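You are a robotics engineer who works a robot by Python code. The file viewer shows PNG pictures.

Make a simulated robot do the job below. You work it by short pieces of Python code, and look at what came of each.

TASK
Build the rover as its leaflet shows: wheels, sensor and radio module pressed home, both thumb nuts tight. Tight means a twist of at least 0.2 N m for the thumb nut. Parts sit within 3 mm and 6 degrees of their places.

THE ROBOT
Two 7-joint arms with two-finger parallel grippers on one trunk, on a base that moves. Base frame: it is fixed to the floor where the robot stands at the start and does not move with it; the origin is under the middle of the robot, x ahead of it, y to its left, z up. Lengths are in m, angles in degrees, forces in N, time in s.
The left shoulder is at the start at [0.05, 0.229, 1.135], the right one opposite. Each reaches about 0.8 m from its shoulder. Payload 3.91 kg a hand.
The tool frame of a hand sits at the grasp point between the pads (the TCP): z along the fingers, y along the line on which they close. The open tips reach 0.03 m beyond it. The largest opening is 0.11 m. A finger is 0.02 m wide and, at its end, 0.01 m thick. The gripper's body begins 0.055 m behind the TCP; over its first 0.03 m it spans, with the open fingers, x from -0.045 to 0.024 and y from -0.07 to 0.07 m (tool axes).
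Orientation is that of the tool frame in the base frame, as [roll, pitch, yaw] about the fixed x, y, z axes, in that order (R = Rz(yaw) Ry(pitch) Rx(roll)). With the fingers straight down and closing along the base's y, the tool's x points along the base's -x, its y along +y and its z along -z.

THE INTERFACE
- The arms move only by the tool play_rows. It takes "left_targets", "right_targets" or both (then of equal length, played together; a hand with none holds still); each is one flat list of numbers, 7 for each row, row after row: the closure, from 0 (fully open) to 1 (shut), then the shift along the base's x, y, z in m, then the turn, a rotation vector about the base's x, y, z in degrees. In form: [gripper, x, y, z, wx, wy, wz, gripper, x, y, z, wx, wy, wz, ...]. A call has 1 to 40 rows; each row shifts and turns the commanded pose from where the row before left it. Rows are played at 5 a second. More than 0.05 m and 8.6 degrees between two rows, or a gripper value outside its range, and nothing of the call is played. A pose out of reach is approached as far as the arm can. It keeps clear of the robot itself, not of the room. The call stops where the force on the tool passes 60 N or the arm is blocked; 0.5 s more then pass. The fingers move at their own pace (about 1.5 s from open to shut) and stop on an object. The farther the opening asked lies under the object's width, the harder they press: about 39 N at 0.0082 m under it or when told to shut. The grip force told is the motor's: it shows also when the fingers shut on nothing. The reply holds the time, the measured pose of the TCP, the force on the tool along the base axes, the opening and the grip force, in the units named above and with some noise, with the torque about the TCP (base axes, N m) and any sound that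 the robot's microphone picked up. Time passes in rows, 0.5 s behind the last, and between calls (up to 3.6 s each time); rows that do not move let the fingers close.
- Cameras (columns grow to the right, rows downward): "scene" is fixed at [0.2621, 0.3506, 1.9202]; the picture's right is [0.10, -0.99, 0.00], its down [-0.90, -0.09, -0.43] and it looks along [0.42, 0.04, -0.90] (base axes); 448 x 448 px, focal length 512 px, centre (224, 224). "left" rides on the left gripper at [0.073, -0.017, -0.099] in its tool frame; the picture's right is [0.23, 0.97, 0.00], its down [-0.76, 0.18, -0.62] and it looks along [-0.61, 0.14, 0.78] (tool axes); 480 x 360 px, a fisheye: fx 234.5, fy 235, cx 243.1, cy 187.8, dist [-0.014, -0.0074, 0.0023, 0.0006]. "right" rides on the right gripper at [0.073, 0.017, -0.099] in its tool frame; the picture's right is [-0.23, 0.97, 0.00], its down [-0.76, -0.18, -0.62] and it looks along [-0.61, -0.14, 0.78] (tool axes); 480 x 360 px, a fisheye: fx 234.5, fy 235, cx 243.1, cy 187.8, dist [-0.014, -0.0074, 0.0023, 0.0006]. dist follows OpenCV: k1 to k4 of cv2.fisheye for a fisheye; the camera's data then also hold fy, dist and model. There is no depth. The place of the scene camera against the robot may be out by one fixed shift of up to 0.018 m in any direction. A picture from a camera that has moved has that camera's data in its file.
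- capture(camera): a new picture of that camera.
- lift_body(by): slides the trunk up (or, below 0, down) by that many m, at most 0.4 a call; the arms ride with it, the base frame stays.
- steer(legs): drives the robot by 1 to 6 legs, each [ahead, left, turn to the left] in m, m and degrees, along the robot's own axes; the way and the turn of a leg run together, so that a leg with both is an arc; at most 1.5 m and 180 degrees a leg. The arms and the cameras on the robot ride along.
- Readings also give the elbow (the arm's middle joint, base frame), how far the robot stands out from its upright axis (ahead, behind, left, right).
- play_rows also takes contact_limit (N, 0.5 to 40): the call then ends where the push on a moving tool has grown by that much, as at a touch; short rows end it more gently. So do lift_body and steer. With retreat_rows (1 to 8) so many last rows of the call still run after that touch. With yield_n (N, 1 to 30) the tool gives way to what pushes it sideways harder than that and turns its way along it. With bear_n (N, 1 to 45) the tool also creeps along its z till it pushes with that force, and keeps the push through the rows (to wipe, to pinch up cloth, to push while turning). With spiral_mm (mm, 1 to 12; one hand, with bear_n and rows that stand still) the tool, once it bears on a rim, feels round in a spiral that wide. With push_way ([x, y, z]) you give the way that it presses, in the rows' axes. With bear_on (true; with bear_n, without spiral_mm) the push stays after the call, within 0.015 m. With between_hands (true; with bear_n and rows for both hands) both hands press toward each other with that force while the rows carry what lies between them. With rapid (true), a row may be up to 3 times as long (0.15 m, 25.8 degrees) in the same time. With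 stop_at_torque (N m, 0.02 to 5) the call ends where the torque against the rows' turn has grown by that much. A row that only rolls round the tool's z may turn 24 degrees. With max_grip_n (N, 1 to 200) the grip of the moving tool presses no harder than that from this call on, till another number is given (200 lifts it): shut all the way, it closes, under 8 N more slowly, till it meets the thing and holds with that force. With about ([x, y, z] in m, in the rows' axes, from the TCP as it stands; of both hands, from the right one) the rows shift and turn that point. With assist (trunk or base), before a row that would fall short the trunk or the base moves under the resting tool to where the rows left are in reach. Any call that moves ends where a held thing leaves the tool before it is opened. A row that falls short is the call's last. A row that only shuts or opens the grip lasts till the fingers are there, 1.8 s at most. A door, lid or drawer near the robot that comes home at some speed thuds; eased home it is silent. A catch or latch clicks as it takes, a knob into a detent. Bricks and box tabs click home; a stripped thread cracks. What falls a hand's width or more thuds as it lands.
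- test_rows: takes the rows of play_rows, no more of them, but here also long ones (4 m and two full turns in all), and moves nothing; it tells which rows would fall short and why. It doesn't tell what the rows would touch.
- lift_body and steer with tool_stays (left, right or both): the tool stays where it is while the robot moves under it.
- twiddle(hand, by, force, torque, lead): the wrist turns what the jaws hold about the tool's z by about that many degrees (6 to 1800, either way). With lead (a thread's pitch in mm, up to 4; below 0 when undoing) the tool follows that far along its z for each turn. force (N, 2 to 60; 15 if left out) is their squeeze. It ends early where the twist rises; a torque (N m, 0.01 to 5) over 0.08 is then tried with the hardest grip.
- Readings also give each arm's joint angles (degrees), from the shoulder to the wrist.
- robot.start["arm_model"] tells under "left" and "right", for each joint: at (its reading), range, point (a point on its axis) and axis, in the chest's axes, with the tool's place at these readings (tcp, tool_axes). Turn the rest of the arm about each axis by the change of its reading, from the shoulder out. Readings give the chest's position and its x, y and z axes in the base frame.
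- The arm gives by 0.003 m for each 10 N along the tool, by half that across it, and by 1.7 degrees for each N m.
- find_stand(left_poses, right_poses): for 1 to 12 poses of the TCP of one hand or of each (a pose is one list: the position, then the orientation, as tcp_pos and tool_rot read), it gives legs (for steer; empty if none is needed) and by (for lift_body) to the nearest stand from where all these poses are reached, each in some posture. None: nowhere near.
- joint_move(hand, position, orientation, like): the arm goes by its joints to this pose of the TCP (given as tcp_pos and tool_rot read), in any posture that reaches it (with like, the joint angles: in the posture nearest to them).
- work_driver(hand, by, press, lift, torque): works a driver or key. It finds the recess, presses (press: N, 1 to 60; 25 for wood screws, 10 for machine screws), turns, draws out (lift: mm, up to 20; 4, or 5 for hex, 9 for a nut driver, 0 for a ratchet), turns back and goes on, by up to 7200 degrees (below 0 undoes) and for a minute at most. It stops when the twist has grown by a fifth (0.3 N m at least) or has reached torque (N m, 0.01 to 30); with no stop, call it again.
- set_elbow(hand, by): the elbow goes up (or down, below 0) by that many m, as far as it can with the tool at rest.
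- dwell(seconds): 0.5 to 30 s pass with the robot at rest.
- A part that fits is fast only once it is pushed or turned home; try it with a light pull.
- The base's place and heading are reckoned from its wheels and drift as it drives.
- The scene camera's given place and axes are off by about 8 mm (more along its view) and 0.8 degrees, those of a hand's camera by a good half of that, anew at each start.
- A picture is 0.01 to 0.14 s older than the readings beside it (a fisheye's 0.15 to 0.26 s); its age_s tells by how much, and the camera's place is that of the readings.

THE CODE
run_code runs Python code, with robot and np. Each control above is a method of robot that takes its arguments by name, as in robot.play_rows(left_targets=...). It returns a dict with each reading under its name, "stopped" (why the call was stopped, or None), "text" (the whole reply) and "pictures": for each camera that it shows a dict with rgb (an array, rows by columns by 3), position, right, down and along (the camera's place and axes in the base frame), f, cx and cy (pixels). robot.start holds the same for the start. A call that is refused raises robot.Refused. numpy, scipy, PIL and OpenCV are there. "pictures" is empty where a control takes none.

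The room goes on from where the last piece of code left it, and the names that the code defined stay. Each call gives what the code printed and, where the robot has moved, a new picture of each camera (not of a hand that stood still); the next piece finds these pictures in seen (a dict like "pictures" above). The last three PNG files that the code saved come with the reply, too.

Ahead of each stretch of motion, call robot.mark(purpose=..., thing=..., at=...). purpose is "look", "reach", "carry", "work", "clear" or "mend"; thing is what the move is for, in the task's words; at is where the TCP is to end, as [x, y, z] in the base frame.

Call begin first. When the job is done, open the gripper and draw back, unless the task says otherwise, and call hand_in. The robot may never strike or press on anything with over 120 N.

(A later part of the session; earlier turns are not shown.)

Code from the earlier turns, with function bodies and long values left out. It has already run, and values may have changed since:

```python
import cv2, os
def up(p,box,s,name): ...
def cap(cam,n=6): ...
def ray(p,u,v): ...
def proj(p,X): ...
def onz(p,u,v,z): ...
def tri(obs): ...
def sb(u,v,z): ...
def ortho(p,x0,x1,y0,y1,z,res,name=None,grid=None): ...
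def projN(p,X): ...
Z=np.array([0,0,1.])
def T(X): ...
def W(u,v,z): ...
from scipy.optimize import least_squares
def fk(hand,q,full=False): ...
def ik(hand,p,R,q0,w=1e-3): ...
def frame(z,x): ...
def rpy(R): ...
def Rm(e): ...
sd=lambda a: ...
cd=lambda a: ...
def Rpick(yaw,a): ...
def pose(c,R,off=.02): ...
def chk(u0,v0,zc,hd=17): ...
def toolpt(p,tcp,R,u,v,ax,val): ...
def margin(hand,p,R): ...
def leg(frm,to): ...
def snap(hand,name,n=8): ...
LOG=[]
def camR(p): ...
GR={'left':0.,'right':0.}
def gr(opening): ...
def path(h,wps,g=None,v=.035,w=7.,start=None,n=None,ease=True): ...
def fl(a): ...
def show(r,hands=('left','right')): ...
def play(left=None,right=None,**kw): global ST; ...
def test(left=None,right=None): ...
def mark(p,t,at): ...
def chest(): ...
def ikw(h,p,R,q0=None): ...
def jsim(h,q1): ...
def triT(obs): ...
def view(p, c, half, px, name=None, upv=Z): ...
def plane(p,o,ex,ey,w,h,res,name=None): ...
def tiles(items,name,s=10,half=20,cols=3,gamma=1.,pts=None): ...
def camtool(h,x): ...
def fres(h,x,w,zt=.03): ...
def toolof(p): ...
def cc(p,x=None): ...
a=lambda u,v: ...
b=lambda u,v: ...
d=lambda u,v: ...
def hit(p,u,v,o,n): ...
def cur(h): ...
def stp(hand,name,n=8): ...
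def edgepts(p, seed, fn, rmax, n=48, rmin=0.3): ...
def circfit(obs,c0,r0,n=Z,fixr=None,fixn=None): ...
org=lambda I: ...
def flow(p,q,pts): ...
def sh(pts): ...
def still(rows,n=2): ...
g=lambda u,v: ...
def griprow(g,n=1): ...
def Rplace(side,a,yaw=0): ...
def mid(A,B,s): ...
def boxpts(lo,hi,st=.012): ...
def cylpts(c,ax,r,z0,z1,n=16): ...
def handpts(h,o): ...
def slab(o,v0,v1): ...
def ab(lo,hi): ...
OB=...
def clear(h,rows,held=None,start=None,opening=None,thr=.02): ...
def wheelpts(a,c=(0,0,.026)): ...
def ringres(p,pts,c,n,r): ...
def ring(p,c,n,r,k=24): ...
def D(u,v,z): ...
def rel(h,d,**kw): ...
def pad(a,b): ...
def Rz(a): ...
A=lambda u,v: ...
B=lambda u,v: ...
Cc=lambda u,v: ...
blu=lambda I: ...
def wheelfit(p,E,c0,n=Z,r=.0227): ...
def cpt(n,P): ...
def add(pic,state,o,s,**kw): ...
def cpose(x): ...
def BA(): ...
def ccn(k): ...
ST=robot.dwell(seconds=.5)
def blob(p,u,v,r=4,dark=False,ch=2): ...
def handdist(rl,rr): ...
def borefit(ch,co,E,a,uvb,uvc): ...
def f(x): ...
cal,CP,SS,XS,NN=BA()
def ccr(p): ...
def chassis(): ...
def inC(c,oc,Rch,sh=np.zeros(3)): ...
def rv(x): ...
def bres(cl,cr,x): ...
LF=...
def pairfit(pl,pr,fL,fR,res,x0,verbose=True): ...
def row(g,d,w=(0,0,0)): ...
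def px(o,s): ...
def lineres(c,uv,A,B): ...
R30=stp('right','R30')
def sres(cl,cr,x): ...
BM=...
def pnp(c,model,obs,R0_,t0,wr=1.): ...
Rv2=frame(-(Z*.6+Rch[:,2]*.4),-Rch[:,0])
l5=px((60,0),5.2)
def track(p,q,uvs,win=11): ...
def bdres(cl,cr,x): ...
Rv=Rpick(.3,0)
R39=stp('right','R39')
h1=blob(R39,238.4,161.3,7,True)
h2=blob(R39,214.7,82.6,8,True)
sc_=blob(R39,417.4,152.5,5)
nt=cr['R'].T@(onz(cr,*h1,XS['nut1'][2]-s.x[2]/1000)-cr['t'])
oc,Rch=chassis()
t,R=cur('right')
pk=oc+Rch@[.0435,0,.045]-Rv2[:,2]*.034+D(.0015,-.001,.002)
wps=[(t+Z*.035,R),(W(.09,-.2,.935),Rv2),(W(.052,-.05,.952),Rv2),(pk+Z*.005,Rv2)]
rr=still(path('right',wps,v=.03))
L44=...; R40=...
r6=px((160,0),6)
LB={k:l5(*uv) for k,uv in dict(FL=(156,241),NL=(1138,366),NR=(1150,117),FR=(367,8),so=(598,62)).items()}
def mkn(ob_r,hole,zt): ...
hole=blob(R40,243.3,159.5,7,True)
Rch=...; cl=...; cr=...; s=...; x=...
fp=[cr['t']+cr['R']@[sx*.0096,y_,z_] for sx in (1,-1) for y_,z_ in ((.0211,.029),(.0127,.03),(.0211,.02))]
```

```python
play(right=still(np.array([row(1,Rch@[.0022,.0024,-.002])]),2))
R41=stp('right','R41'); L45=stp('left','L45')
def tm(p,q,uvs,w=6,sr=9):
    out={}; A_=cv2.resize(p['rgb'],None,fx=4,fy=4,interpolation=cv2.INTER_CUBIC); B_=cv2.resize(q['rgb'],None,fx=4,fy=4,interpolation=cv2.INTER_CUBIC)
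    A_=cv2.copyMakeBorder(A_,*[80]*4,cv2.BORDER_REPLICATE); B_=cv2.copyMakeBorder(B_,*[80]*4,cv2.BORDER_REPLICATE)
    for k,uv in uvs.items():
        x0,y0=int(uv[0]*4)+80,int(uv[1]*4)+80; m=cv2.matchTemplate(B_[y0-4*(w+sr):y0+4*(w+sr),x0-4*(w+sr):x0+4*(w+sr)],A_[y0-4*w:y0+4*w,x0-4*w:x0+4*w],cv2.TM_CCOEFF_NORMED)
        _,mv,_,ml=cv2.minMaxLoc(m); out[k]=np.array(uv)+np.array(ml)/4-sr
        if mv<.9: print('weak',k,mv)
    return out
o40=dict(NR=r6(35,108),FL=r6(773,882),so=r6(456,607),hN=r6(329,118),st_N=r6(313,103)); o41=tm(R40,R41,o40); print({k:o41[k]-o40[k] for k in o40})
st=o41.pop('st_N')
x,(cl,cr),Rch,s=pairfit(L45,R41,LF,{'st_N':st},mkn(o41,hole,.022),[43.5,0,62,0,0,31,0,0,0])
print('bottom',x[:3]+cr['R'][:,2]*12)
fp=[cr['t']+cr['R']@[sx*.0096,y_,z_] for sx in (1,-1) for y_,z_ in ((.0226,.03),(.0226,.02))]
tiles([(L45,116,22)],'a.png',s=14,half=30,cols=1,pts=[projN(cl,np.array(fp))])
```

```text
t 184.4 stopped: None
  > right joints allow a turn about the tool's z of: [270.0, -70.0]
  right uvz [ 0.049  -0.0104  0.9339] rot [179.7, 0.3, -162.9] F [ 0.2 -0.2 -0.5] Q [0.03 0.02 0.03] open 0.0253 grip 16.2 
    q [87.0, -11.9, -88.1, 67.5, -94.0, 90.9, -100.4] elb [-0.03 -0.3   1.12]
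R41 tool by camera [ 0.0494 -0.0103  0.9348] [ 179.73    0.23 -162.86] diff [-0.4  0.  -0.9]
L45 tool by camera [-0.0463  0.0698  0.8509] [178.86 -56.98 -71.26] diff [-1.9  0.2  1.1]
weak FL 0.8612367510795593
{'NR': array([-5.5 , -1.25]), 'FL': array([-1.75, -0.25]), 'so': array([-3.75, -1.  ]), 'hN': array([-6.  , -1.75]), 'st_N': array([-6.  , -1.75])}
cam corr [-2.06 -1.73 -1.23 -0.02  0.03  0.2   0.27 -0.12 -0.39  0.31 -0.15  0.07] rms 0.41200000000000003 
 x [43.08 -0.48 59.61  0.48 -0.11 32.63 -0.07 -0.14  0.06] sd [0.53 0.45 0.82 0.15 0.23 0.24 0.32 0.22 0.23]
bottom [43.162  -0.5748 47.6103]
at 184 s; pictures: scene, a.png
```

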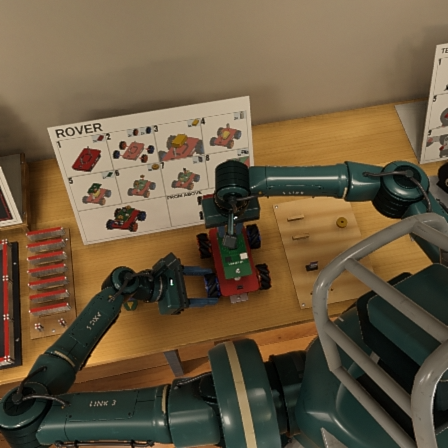

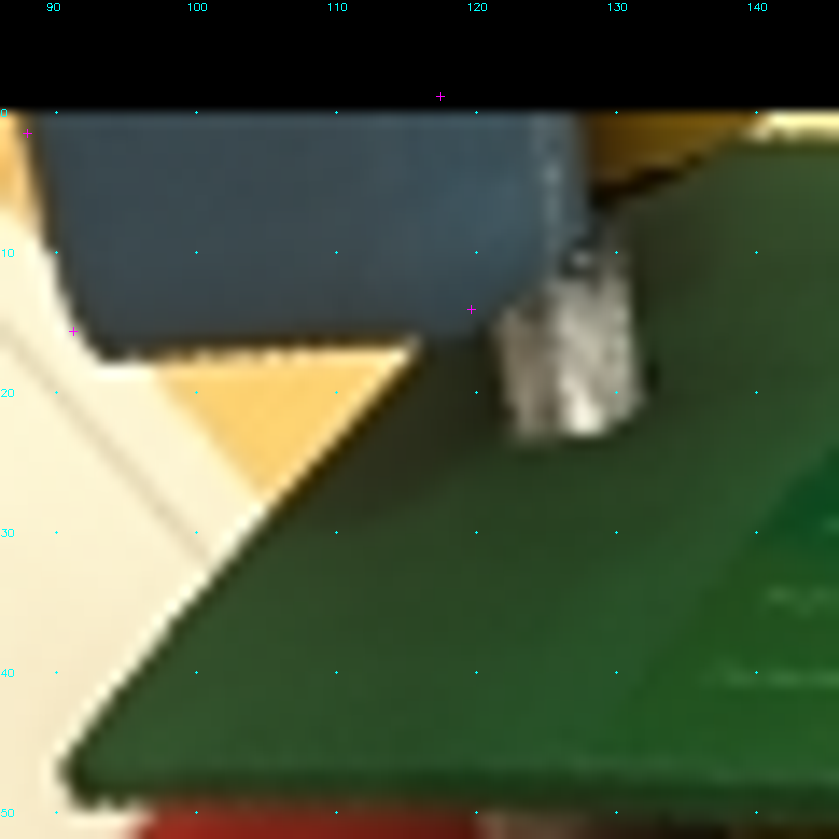

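```python
t,R=cur('right'); az=R[:,2]
def roll(g,deg,step=15):
    n=int(np.ceil(abs(deg)/step)); return np.array([row(g,[0,0,0],az*deg/n)]*n)
rr=roll(1,150); handdist(griprow(1,len(rr)),rr)
mark('work','thumb nut',t-Z*.015)
play(right=np.vstack([row(1,Rch@[.0003,.0003,-.001]),griprow(1,3),roll(1,-50,10),griprow(1,2)]),bear_n=4)
R42=stp('right','R42'); L46=stp('left','L46')
up(R42,(160,60,340,220),5,'a.png'); up(L46,(70,0,220,90),8,'b.png')
```

```text
hand dist [0.061 0.049 0.043 0.047 0.054 0.073 0.068 0.061 0.062 0.065]
t 186.8 stopped: None
  > right joints allow a turn about the tool's z of: [320.0, -20.0]
  right uvz [ 0.0493 -0.0108  0.9218] rot [-179.9, 0.4, -112.9] F [-0.3  0.3  4.5] Q [ 0.01 -0.   -0.15] open 0.0248 grip 20.3 
    q [86.8, -12.1, -90.0, 67.0, -93.4, 89.0, -150.6] elb [-0.03 -0.3   1.12]
R42 tool by camera [ 0.0496 -0.0105  0.9235] [-179.84    0.44 -112.9 ] diff [-0.4 -0.1 -1.7]
L46 tool by camera [-0.0464  0.0696  0.8509] [178.85 -56.99 -71.2 ] diff [-1.9  0.2  1.1]
at 187 s; pictures: scene, right, a.png, b.png
```

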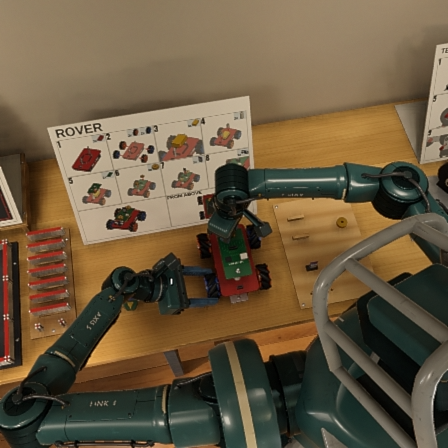

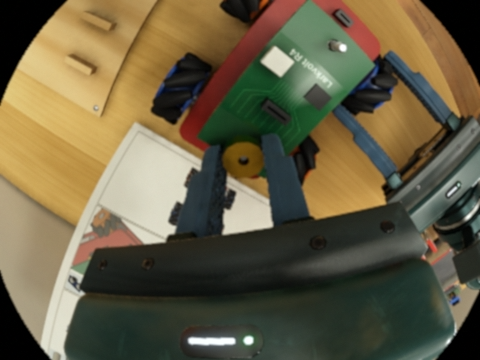

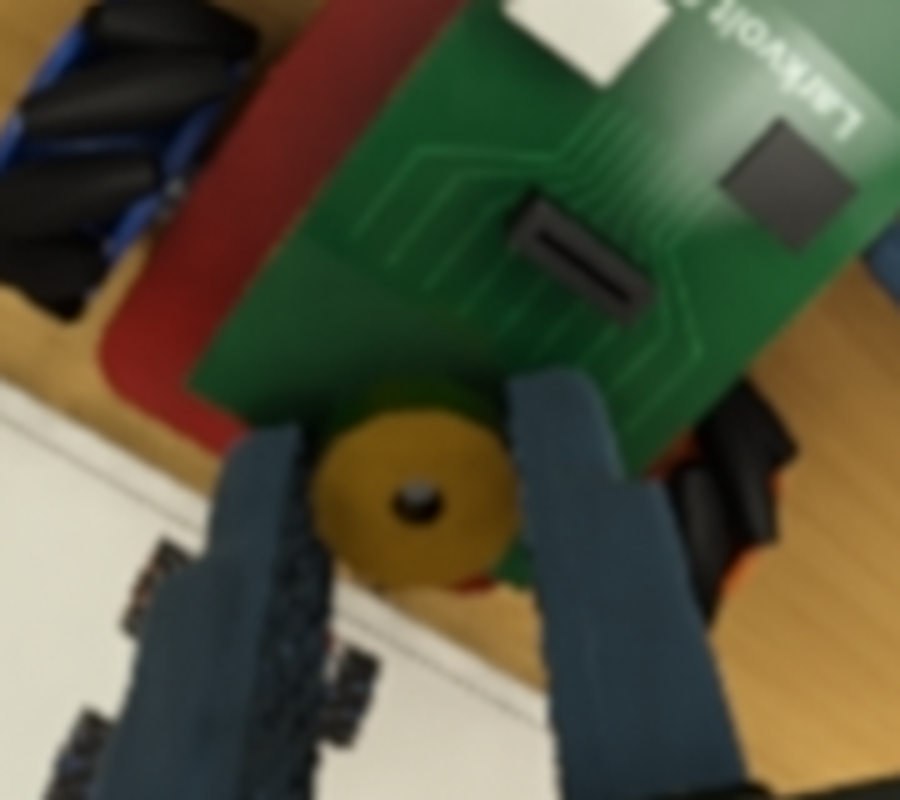

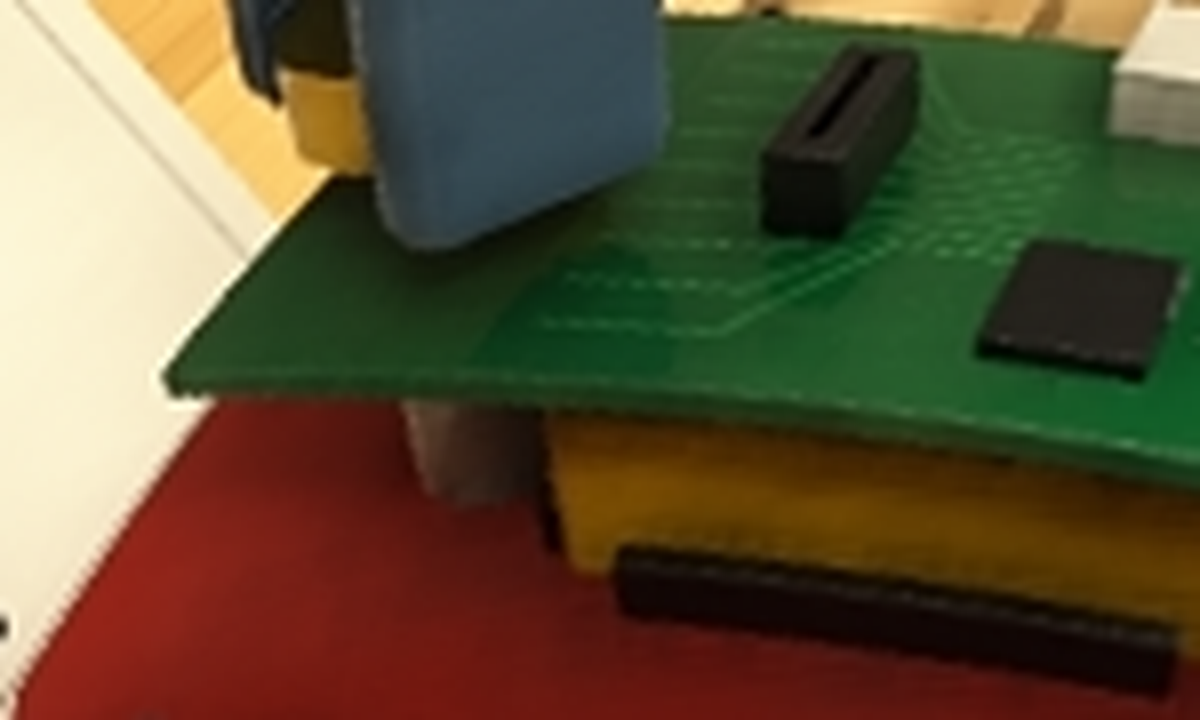

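```python
t,R=cur('right'); az=R[:,2]
play(right=np.vstack([roll(1,90,15),griprow(1,2)]),bear_n=4,max_grip_n=200); show(ST,['left'])
R43=stp('right','R43'); L47=stp('left','L47')
up(L47,(70,0,220,90),8,'b.png')
```

```text
t 188.6 stopped: None
  > right joints allow a turn about the tool's z of: [230.0, -110.0]
  right uvz [ 0.0487 -0.012   0.923 ] rot [179.7, 0.2, 157.3] F [ 0.4 -1.7  3.5] Q [-0.22  0.03  0.03] open 0.0245 grip 37.6 
    q [86.3, -12.0, -89.4, 67.1, -94.2, 89.7, -60.8] elb [-0.03 -0.3   1.11]
t 188.6 stopped: None
  > right joints allow a turn about the tool's z of: [230.0, -110.0]
  left uvz [-0.0463  0.0696  0.8531] rot [179.0, -56.9, -71.3] F [-0.7 -0.2 -0.5] Q [-0.03  0.12 -0.03] open 0.0583 grip 38.6 
    q [39.8, 80.3, -70.3, 113.3, -44.1, 47.9, -92.9] elb [-0.28  0.37  1.08]
R43 tool by camera [ 0.0495 -0.0099  0.9243] [179.68   0.14 157.37] diff [ 0.8  2.1 -1.3]
L47 tool by camera [-0.0464  0.0696  0.8509] [178.84 -56.97 -71.18] diff [-1.9  0.1  1.2]
at 189 s; pictures: scene, right, b.png
```

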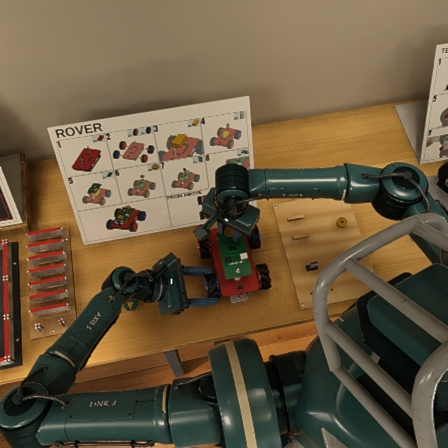

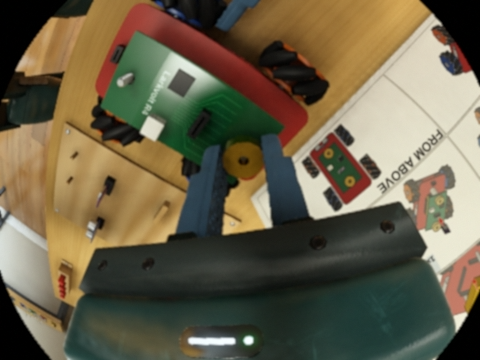

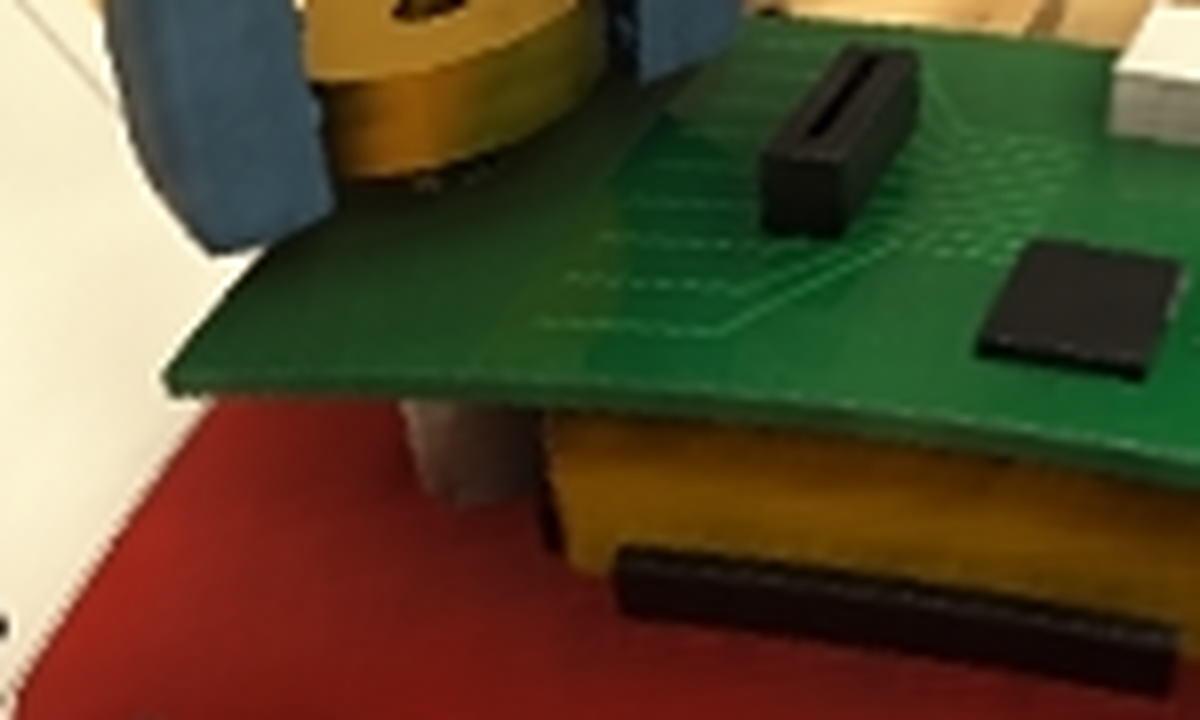

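```python
ST=robot.twiddle(hand='right',by=1080,force=15,torque=.32,lead=1.0); LOG.append(ST); show(ST)
R44=stp('right','R44'); L48=stp('left','L48')
up(R44,(160,60,340,220),5,'a.png'); up(L48,(70,0,220,90),8,'b.png')
```

```text
t 226.7 stopped: None
  > fingers rolled: 1080.0
  > strokes: 7
  left uvz [-0.046   0.0698  0.8531] rot [178.9, -56.9, -71.2] F [-0.2 -0.3 -0.1] Q [-0.03  0.09 -0.05] open 0.0583 grip 38.6 
    q [39.9, 80.3, -70.3, 113.3, -44.1, 48.0, -92.8] elb [-0.28  0.37  1.09]
  right uvz [ 0.0497 -0.011   0.9183] rot [-179.8, -0.8, -22.8] F [-0.5  0.6 -0.5] Q [-0.   -0.01 -0.01] open 0.0395 grip 0.1 
    q [90.2, -12.5, -95.3, 66.9, -88.5, 85.4, 119.6] elb [-0.03 -0.3   1.13]
R44 tool by camera [ 0.0498 -0.0096  0.9188] [-179.81   -0.74  -22.73] diff [-0.8 -1.2 -0.5]
L48 tool by camera [-0.0455  0.07    0.8516] [178.85 -56.83 -71.15] diff [-1.4 -0.5  0.7]
at 227 s; pictures: scene, right, a.png, b.png
```

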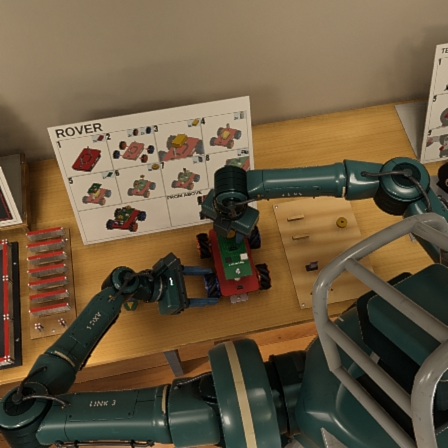

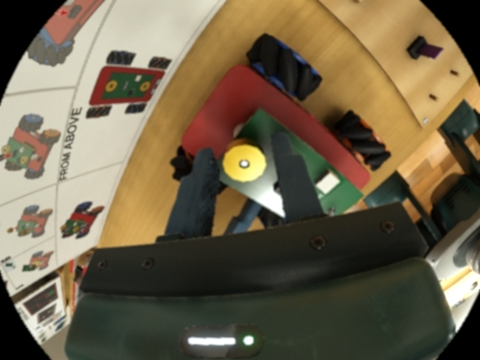

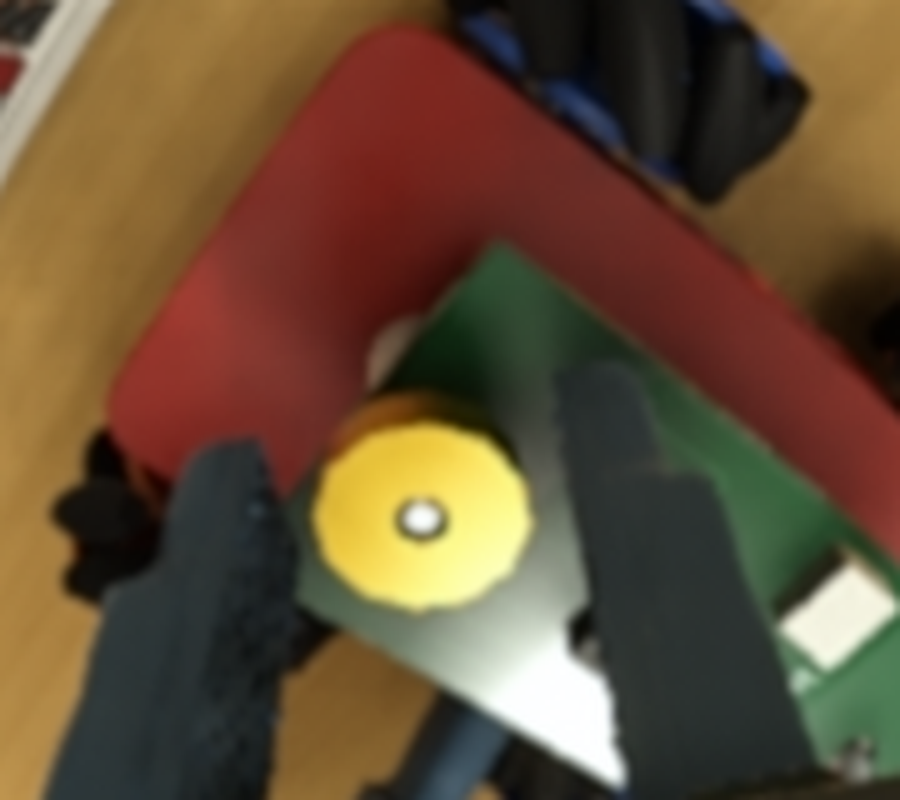

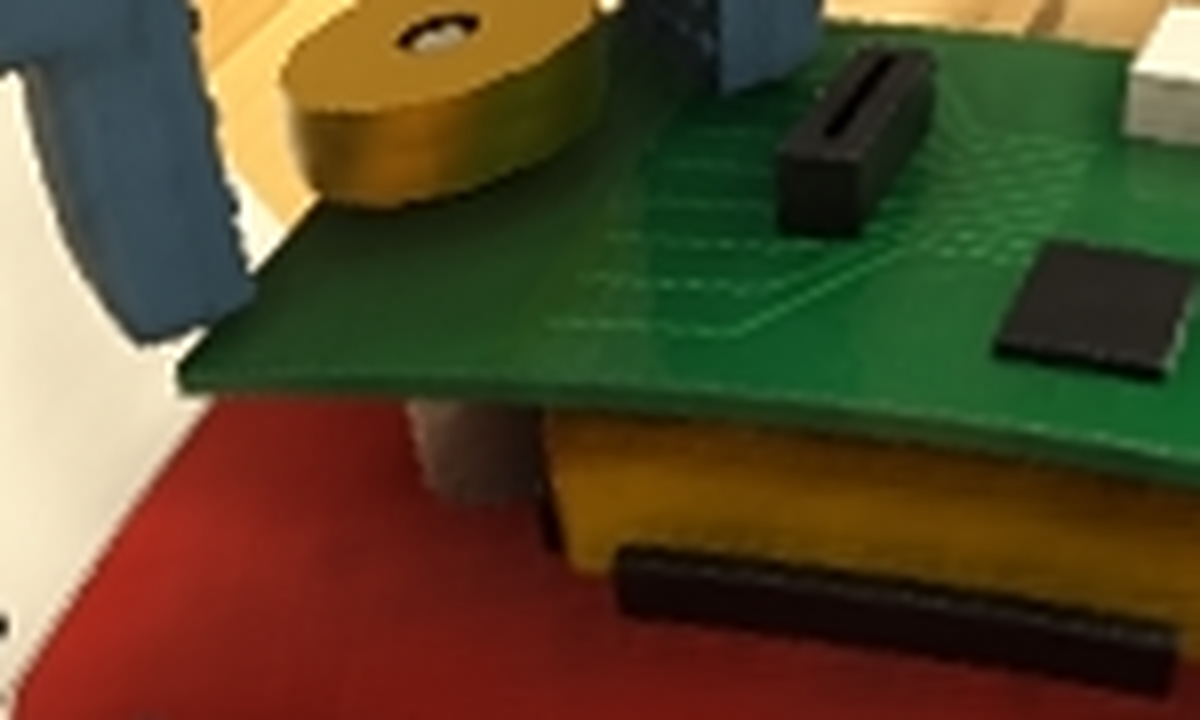

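```python
ST=robot.twiddle(hand='right',by=720,force=15,torque=.32,lead=1.0); LOG.append(ST); show(ST)
R45=stp('right','R45'); L49=stp('left','L49')
up(R45,(160,60,340,220),5,'a.png'); up(L49,(70,0,220,90),8,'b.png')
```

```text
t 252.8 stopped: the twist at the wrist rose to the torque asked for
  > fingers rolled: 307.0
  > strokes: 5
  > stopped: the twist at the wrist rose to the torque asked for
  left uvz [-0.046   0.0697  0.8531] rot [178.9, -56.9, -71.1] F [ 0.9  0.1 -0.6] Q [-0.02  0.14 -0.03] open 0.0583 grip 38.8 
    q [39.9, 80.3, -70.3, 113.3, -44.1, 48.0, -92.8] elb [-0.28  0.37  1.09]
  right uvz [ 0.049  -0.011   0.9172] rot [179.6, 0.1, 91.4] F [0.7 0.3 0.2] Q [-0.06  0.01 -0.01] open 0.0393 grip 0.0 
    q [90.2, -12.7, -95.7, 66.5, -88.0, 85.1, 5.2] elb [-0.03 -0.3   1.13]
R45 tool by camera [ 0.0496 -0.0096  0.918 ] [179.63   0.18  91.27] diff [ 1.5  0.2 -0.8]
L49 tool by camera [-0.0455  0.0699  0.8516] [178.76 -56.83 -71.05] diff [-1.4 -0.6  0.6]
at 253 s; pictures: scene, right, a.png, b.png
```

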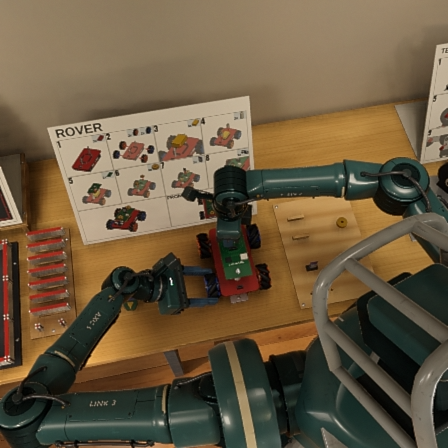

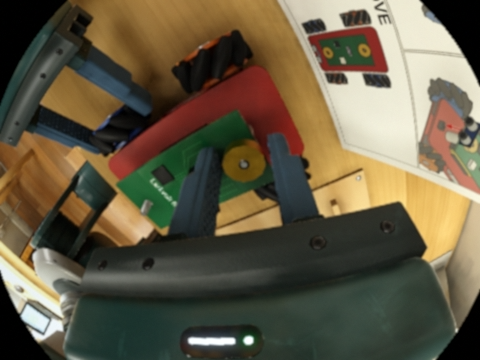

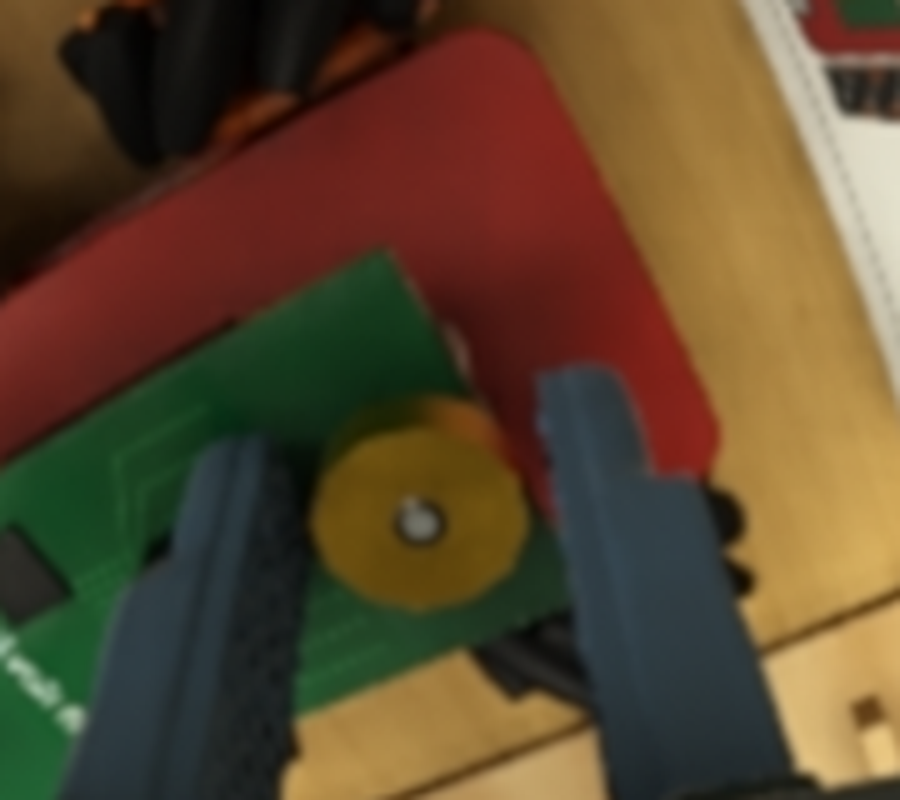

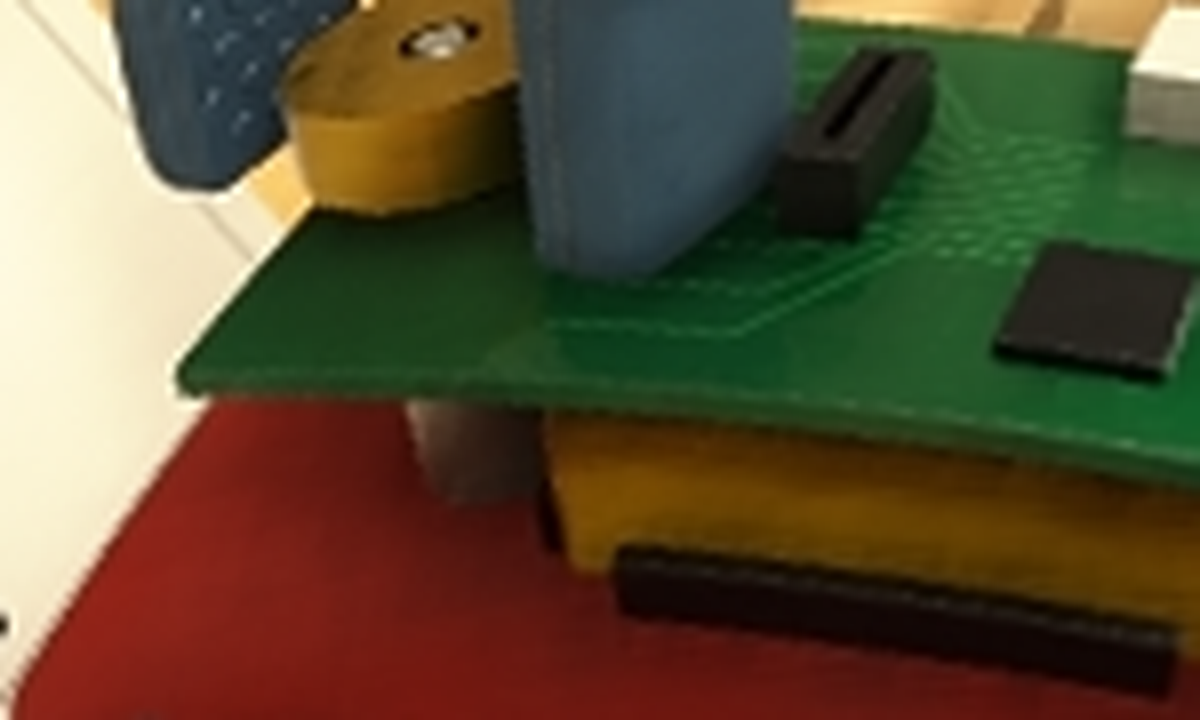

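```python
x,(cl,cr),Rch,s=pairfit(L44,R40,LF,{'st_N':o40['st_N']},mkn({k:v for k,v in o40.items() if k!='st_N'},hole,.022),[43.5,0,62,0,0,31,0,0,0],False)
for a_,b_ in [((777,52),(300,470)),((873,59),(268,368)),((892,17),(135,408))]: print(tri([(cl,*l5(*a_)),(cr,*r6(*b_))]))
from scipy.spatial import cKDTree
tl,Rl=cur('left'); oc,Rch=chassis()
for yw in range(60,-150,-20):
    hr=handpts('right',.04); Rr=Rpick(yw,0); tr=oc+Rch@[-.0435,0,.0705]
    o={(k,k2):cKDTree(v@Rl.T+tl).query(v2@Rr.T+tr)[0].min() for k,v in handpts('left',.06).items() for k2,v2 in hr.items()}; k=min(o,key=o.get); print(yw,k,round(o[k],3))
print(T(tl+Rl@[.081,-.019,-.109]))
up(R30,(380,20,480,260),4,'a.png')
```

```text
(array([-0.0076, -0.0123,  0.0383]), [array([-0.4, -0.1]), array([-0.2, -0.4])])
(array([-0.0192, -0.0121,  0.0396]), [array([-0.4, -0.1]), array([-0.1, -0.4])])
(array([-0.0192, -0.0265,  0.0392]), [array([-0.3, -0.1]), array([-0.1, -0.3])])
60 ('cam', 'body') 0.044
40 ('cam', 'body') 0.035
20 ('cam', 'body') 0.04
0 ('cam', 'body') 0.051
-20 ('cam', 'body') 0.046
-40 ('cam', 'body') 0.049
-60 ('cam', 'cam') 0.03
-80 ('cam', 'cam') 0.026
-100 ('cam', 'cam') 0.03
-120 ('cam', 'cam') 0.043
-140 ('cam', 'body') 0.05
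[-0.0257  0.1172  0.9788]
at 253 s; pictures: a.png
```

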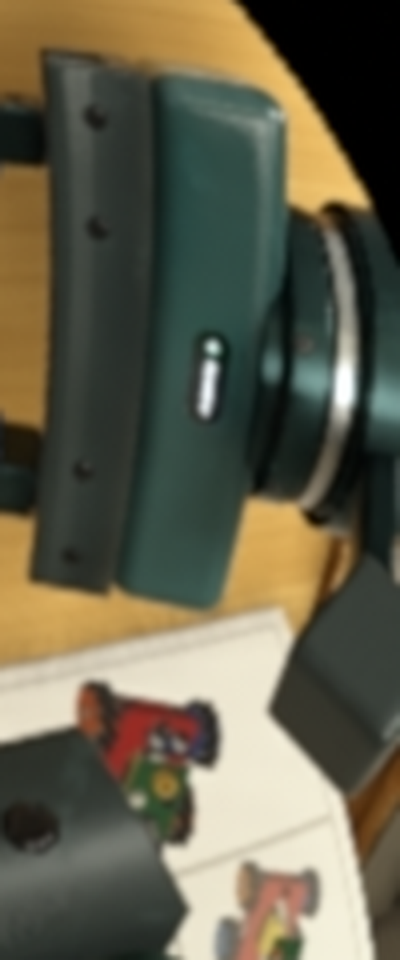

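```python
OB['nutF']=ab([.034,-.025,.8],[.061,.002,.898])
t,R=cur('right'); ps=W(.0606,-.2893,.8412)+D(.0005,0,.0005)
wps=[(t+Z*.024,R),(W(.05,-.08,.948),mid(R,Rv,.3)),(W(.06,-.25,.915),Rv),(ps+Z*.03,Rv),(ps,Rv)]
rr=still(path('right',wps,g=gr(.044),v=.03,w=8),2); rr[:4,0]=gr(.0393)
test(right=rr); clear('right',rr)
mark('reach','thumb nut',ps)
play(right=rr)
R46=stp('right','R46'); L50=stp('left','L50')
up(R46,(160,80,340,220),5,'a.png'); up(L50,(60,0,330,110),5.2,'b.png')
```

```text
every row is in reach
22 rows {('stF', 'finger'): (0.014, 0), ('brd', 'finger'): (0.009, 0), ('nutF', 'finger'): (0.0022, 0), ('nut2', 'finger'): (0.0102, 19), ('tray', 'finger'): (0.0057, 21), ('table', 'finger'): (0.0107, 21)}
t 257.3 stopped: None
  > right joints allow a turn about the tool's z of: [290.0, -60.0]
  right uvz [ 0.0617 -0.2892  0.8407] rot [-179.8, -0.1, -162.9] F [-0.5 -0.5 -0.4] Q [-0.01  0.    0.  ] open 0.0446 grip 0.0 
    q [82.7, 36.2, -99.7, 103.1, -99.1, 78.0, -111.3] elb [-0.06 -0.56  1.1 ]
R46 tool by camera [ 0.0621 -0.2891  0.8415] [-179.82   -0.03 -163.  ] diff [-0.5  0.1 -0.8]
L50 tool by camera [-0.0455  0.07    0.8516] [178.74 -56.84 -71.07] diff [-1.4 -0.6  0.6]
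at 257 s; pictures: scene, right, a.png, b.png
```

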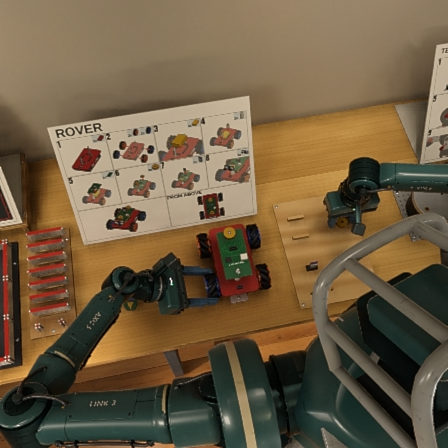

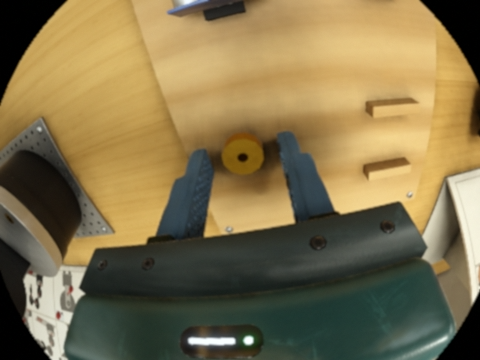

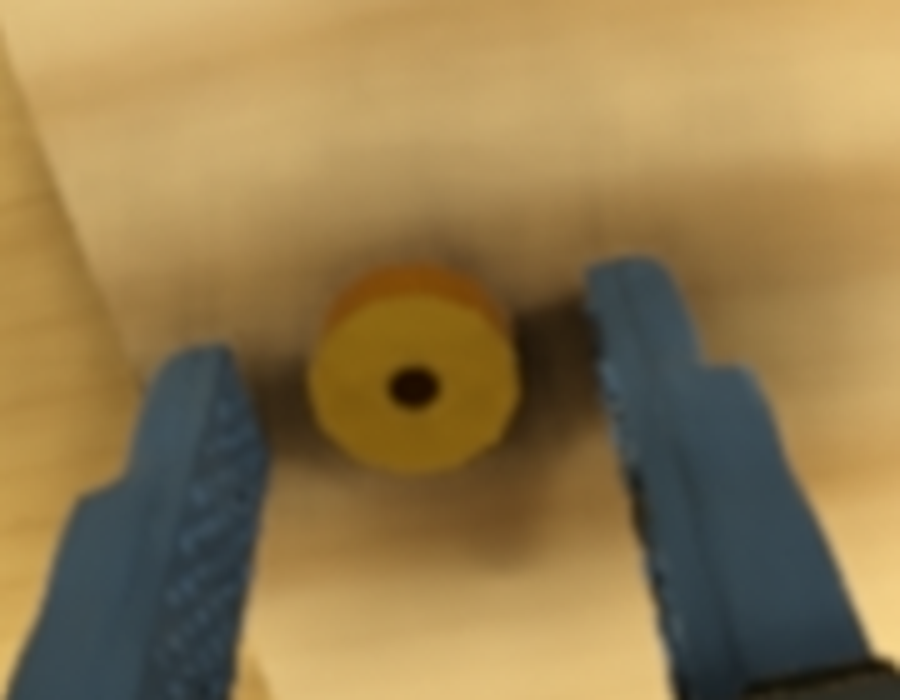

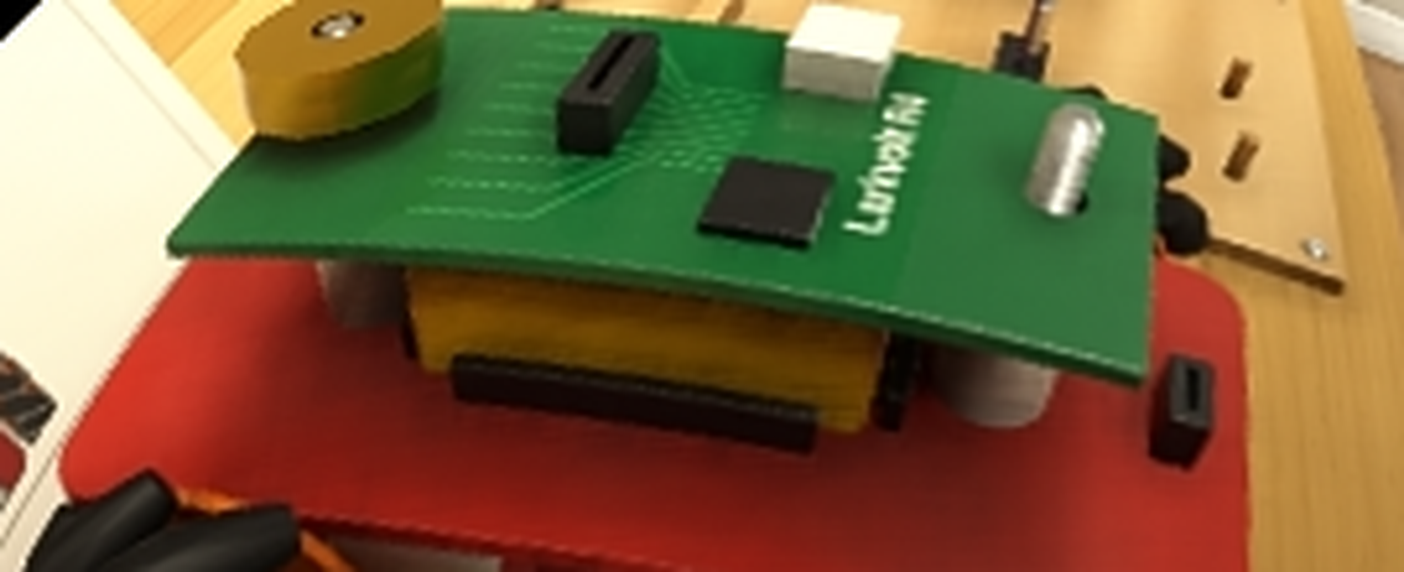

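```python
cr=ccr(R46); h1=blob(R46,242.8,157.4,7,True); print(cr['R'].T@(onz(cr,*h1,.8174)-cr['t']))
t,R=cur('right')
play(right=np.vstack([row(1,R@[.0005,0,0]),griprow(1,2)]),max_grip_n=20)
OB.pop('nut2'); oc,Rch=chassis(); t,R=cur('right'); Rv3=rv(-Rv2[:,2]*40)@Rv2; print(rpy(Rv3))
pk=oc+Rch@[-.0435,0,.045]-Rv3[:,2]*.036+D(.0015,.0005,.0015)
wps=[(t+Z*.035,R),(W(.02,-.2,.935),mid(R,Rv3,.4)),(W(-.035,-.05,.953),Rv3),(pk+Z*.005,Rv3)]
rr=still(path('right',wps,v=.03)); test(right=rr); clear('right',rr,cylpts([0,0,.036],[0,0,1],.013,-.012,0),opening=.026)
if .02<ST['right_opening']<.028 and ST['right_grasp_force']>10:
    mark('carry','thumb nut',pk)
    play(right=rr); print(T(wps[-1][0]))
    R47=stp('right','R47'); L51=stp('left','L51')
    up(R47,(170,60,350,240),6,'a.png'); up(L51,(190,0,340,90),8,'b.png')
```

```text
[ 0.0008 -0.0008  0.0241]
t 259.1 stopped: None
  > right joints allow a turn about the tool's z of: [290.0, -60.0]
  right uvz [ 0.0617 -0.2891  0.8408] rot [-179.8, -0.1, -162.9] F [-1.  -0.5 -0.2] Q [0.01 0.05 0.01] open 0.0247 grip 19.0 
    q [82.8, 36.2, -99.7, 103.1, -99.0, 78.0, -111.3] elb [-0.06 -0.56  1.1 ]
[ 179.7947    0.0342 -122.6795]
every row is in reach
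16 rows {('table', 'finger'): (0.0162, 0), ('tray', 'finger'): (0.0112, 0), ('table', 'held'): (0.0102, 0), ('tray', 'held'): (0.0052, 0), ('stN', 'held'): (0.0083, 15), ('stN', 'finger'): (0.0135, 15), ('brd', 'held'): (0.0189, 15)}
t 262.4 stopped: None
  > right joints allow a turn about the tool's z of: [300.0, -40.0]
  right uvz [-0.0391 -0.0106  0.9393] rot [179.7, 0.1, -122.5] F [-0.2 -0.2 -0.7] Q [-0.03 -0.    0.01] open 0.0247 grip 19.1 
    q [91.7, -10.3, -92.0, 86.1, -88.1, 87.4, -123.8] elb [-0.02 -0.31  1.14]
[-0.0368 -0.012   0.9399]
R47 tool by camera [-0.0384 -0.0097  0.9403] [ 179.51    0.1  -122.45] diff [-1.2  0.2 -1. ]
L51 tool by camera [-0.0455  0.0699  0.8516] [178.73 -56.83 -71.06] diff [-1.4 -0.5  0.6]
at 262 s; pictures: scene, right, a.png, b.png
```

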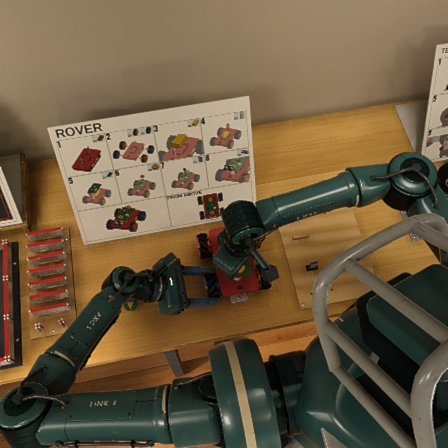

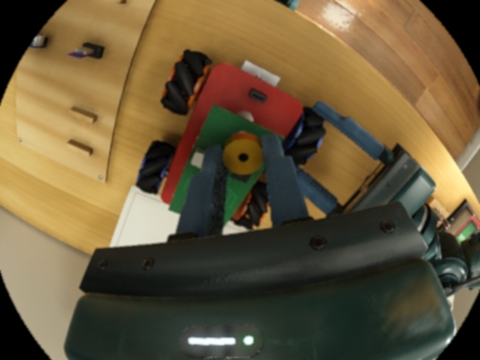

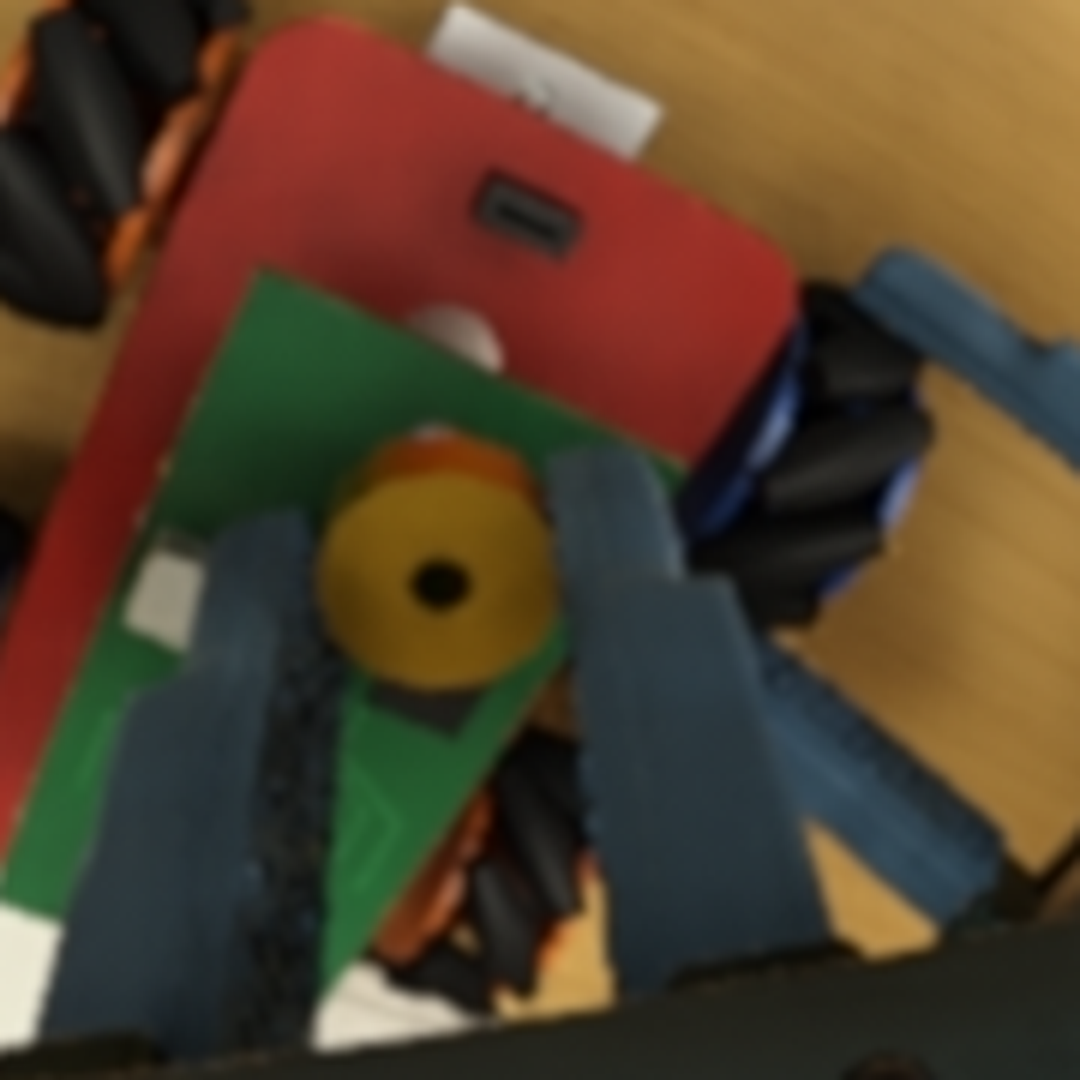

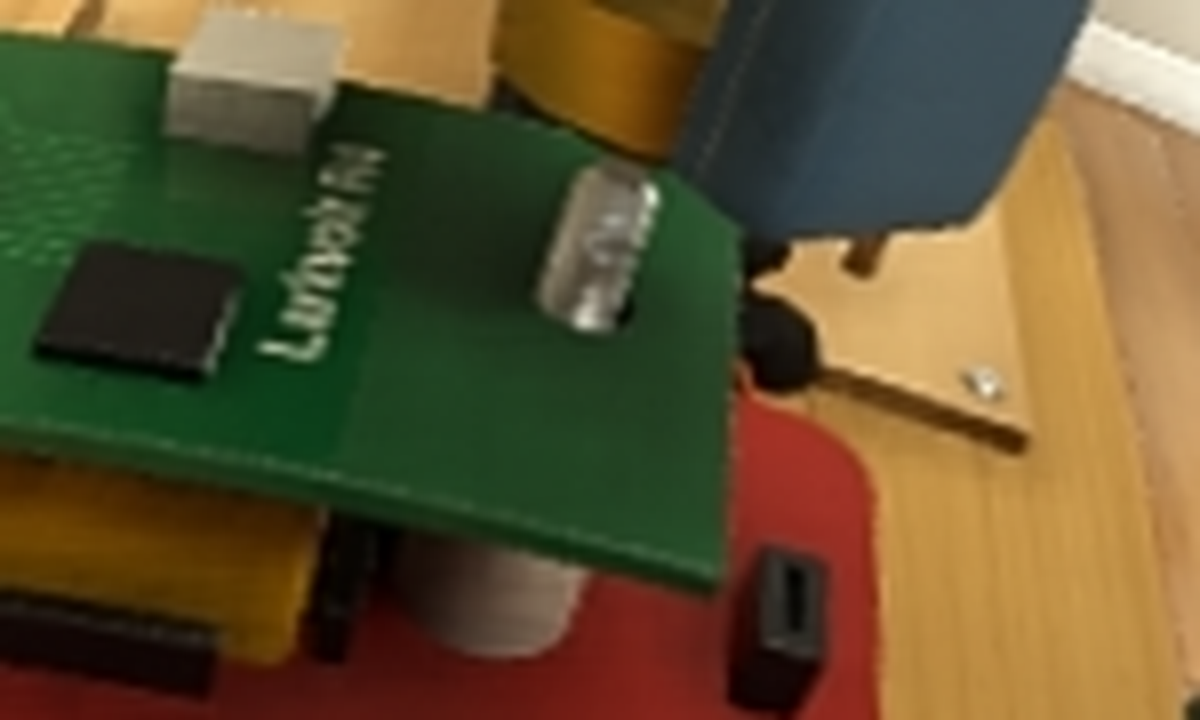

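```python
import inspect
l5=px((60,0),5.2); r6=px((170,60),6); l8=px((190,0),8)
LB_old=dict(LB)
LB={'FL':l5(164,241),'NL':l5(1147,369),'NR':l5(1160,119),'so':l5(608,62)}
x,(cl,cr),Rch,s=pairfit(L51,R47,LF,{'so_':r6(526,220)},mkn({'NR':r6(262,266)},r6(440,583),.024),[-43.5,0,62,0,0,31,0,0,0])
print(s.fun.round(1))
# nut outline in left camera
def circ(c,r,n=720): 
    a=np.linspace(0,2*np.pi,n); return np.array(c)+np.c_[r*np.cos(a),r*np.sin(a),0*a]
def nutres(c):
    o=[]
    for uv,dz in [((494,65),-8),((560,117),-8),((620,150),-8),((665,160),-8),((620,20),0),((705,50),0)]:
        P=projN(cl,circ(np.array(c)+[0,0,dz],13)/1000); o.append(np.linalg.norm(P-l8(*uv),axis=1).min())
    return np.array(o)
print(nutres(x[:3]).round(1))
print('stud top L',(proj(cl,np.array([-43.5,0,44.5])/1000)-[190,0])*8)
up(R47,(170,60,340,200),6,'a.png'); up(L51,(190,0,330,90),8,'b.png')
```

```text
cam corr [-0.27 -1.05 -0.48  0.    0.01 -0.01  0.27 -0.18 -0.41  0.34  0.03 -0.12] rms 0.32400000000000007 
 x [-44.3    1.1   62.91  -0.8   -0.14  32.56   0.11   0.31  -0.63] sd [0.63 0.52 1.33 0.17 0.32 0.27 0.35 0.27 0.29]
[-0.4 -0.1 -1.5 -0.3 -0.  -0.4 -1.  -0.2  0.1 -1.2  1.2 -1.2  1.1  0.7 -1.4 -0.   0.   0.4  1.2  2.1 -0.6 -0.7 -0.1  0.3 -0.4 -1.1  1.   1.3  0.2
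 -0.   0.   0.  -0.   0.2  0.6 -0.2 -0.8 -0.4  0.   0.1 -0.1  0.7 -0.5 -1.   1.1  0.1 -0.4]
[0.4 0.4 1.4 1.1 0.6 0.4]
stud top L [613.2233 175.2474]
at 262 s; pictures: a.png, b.png
```

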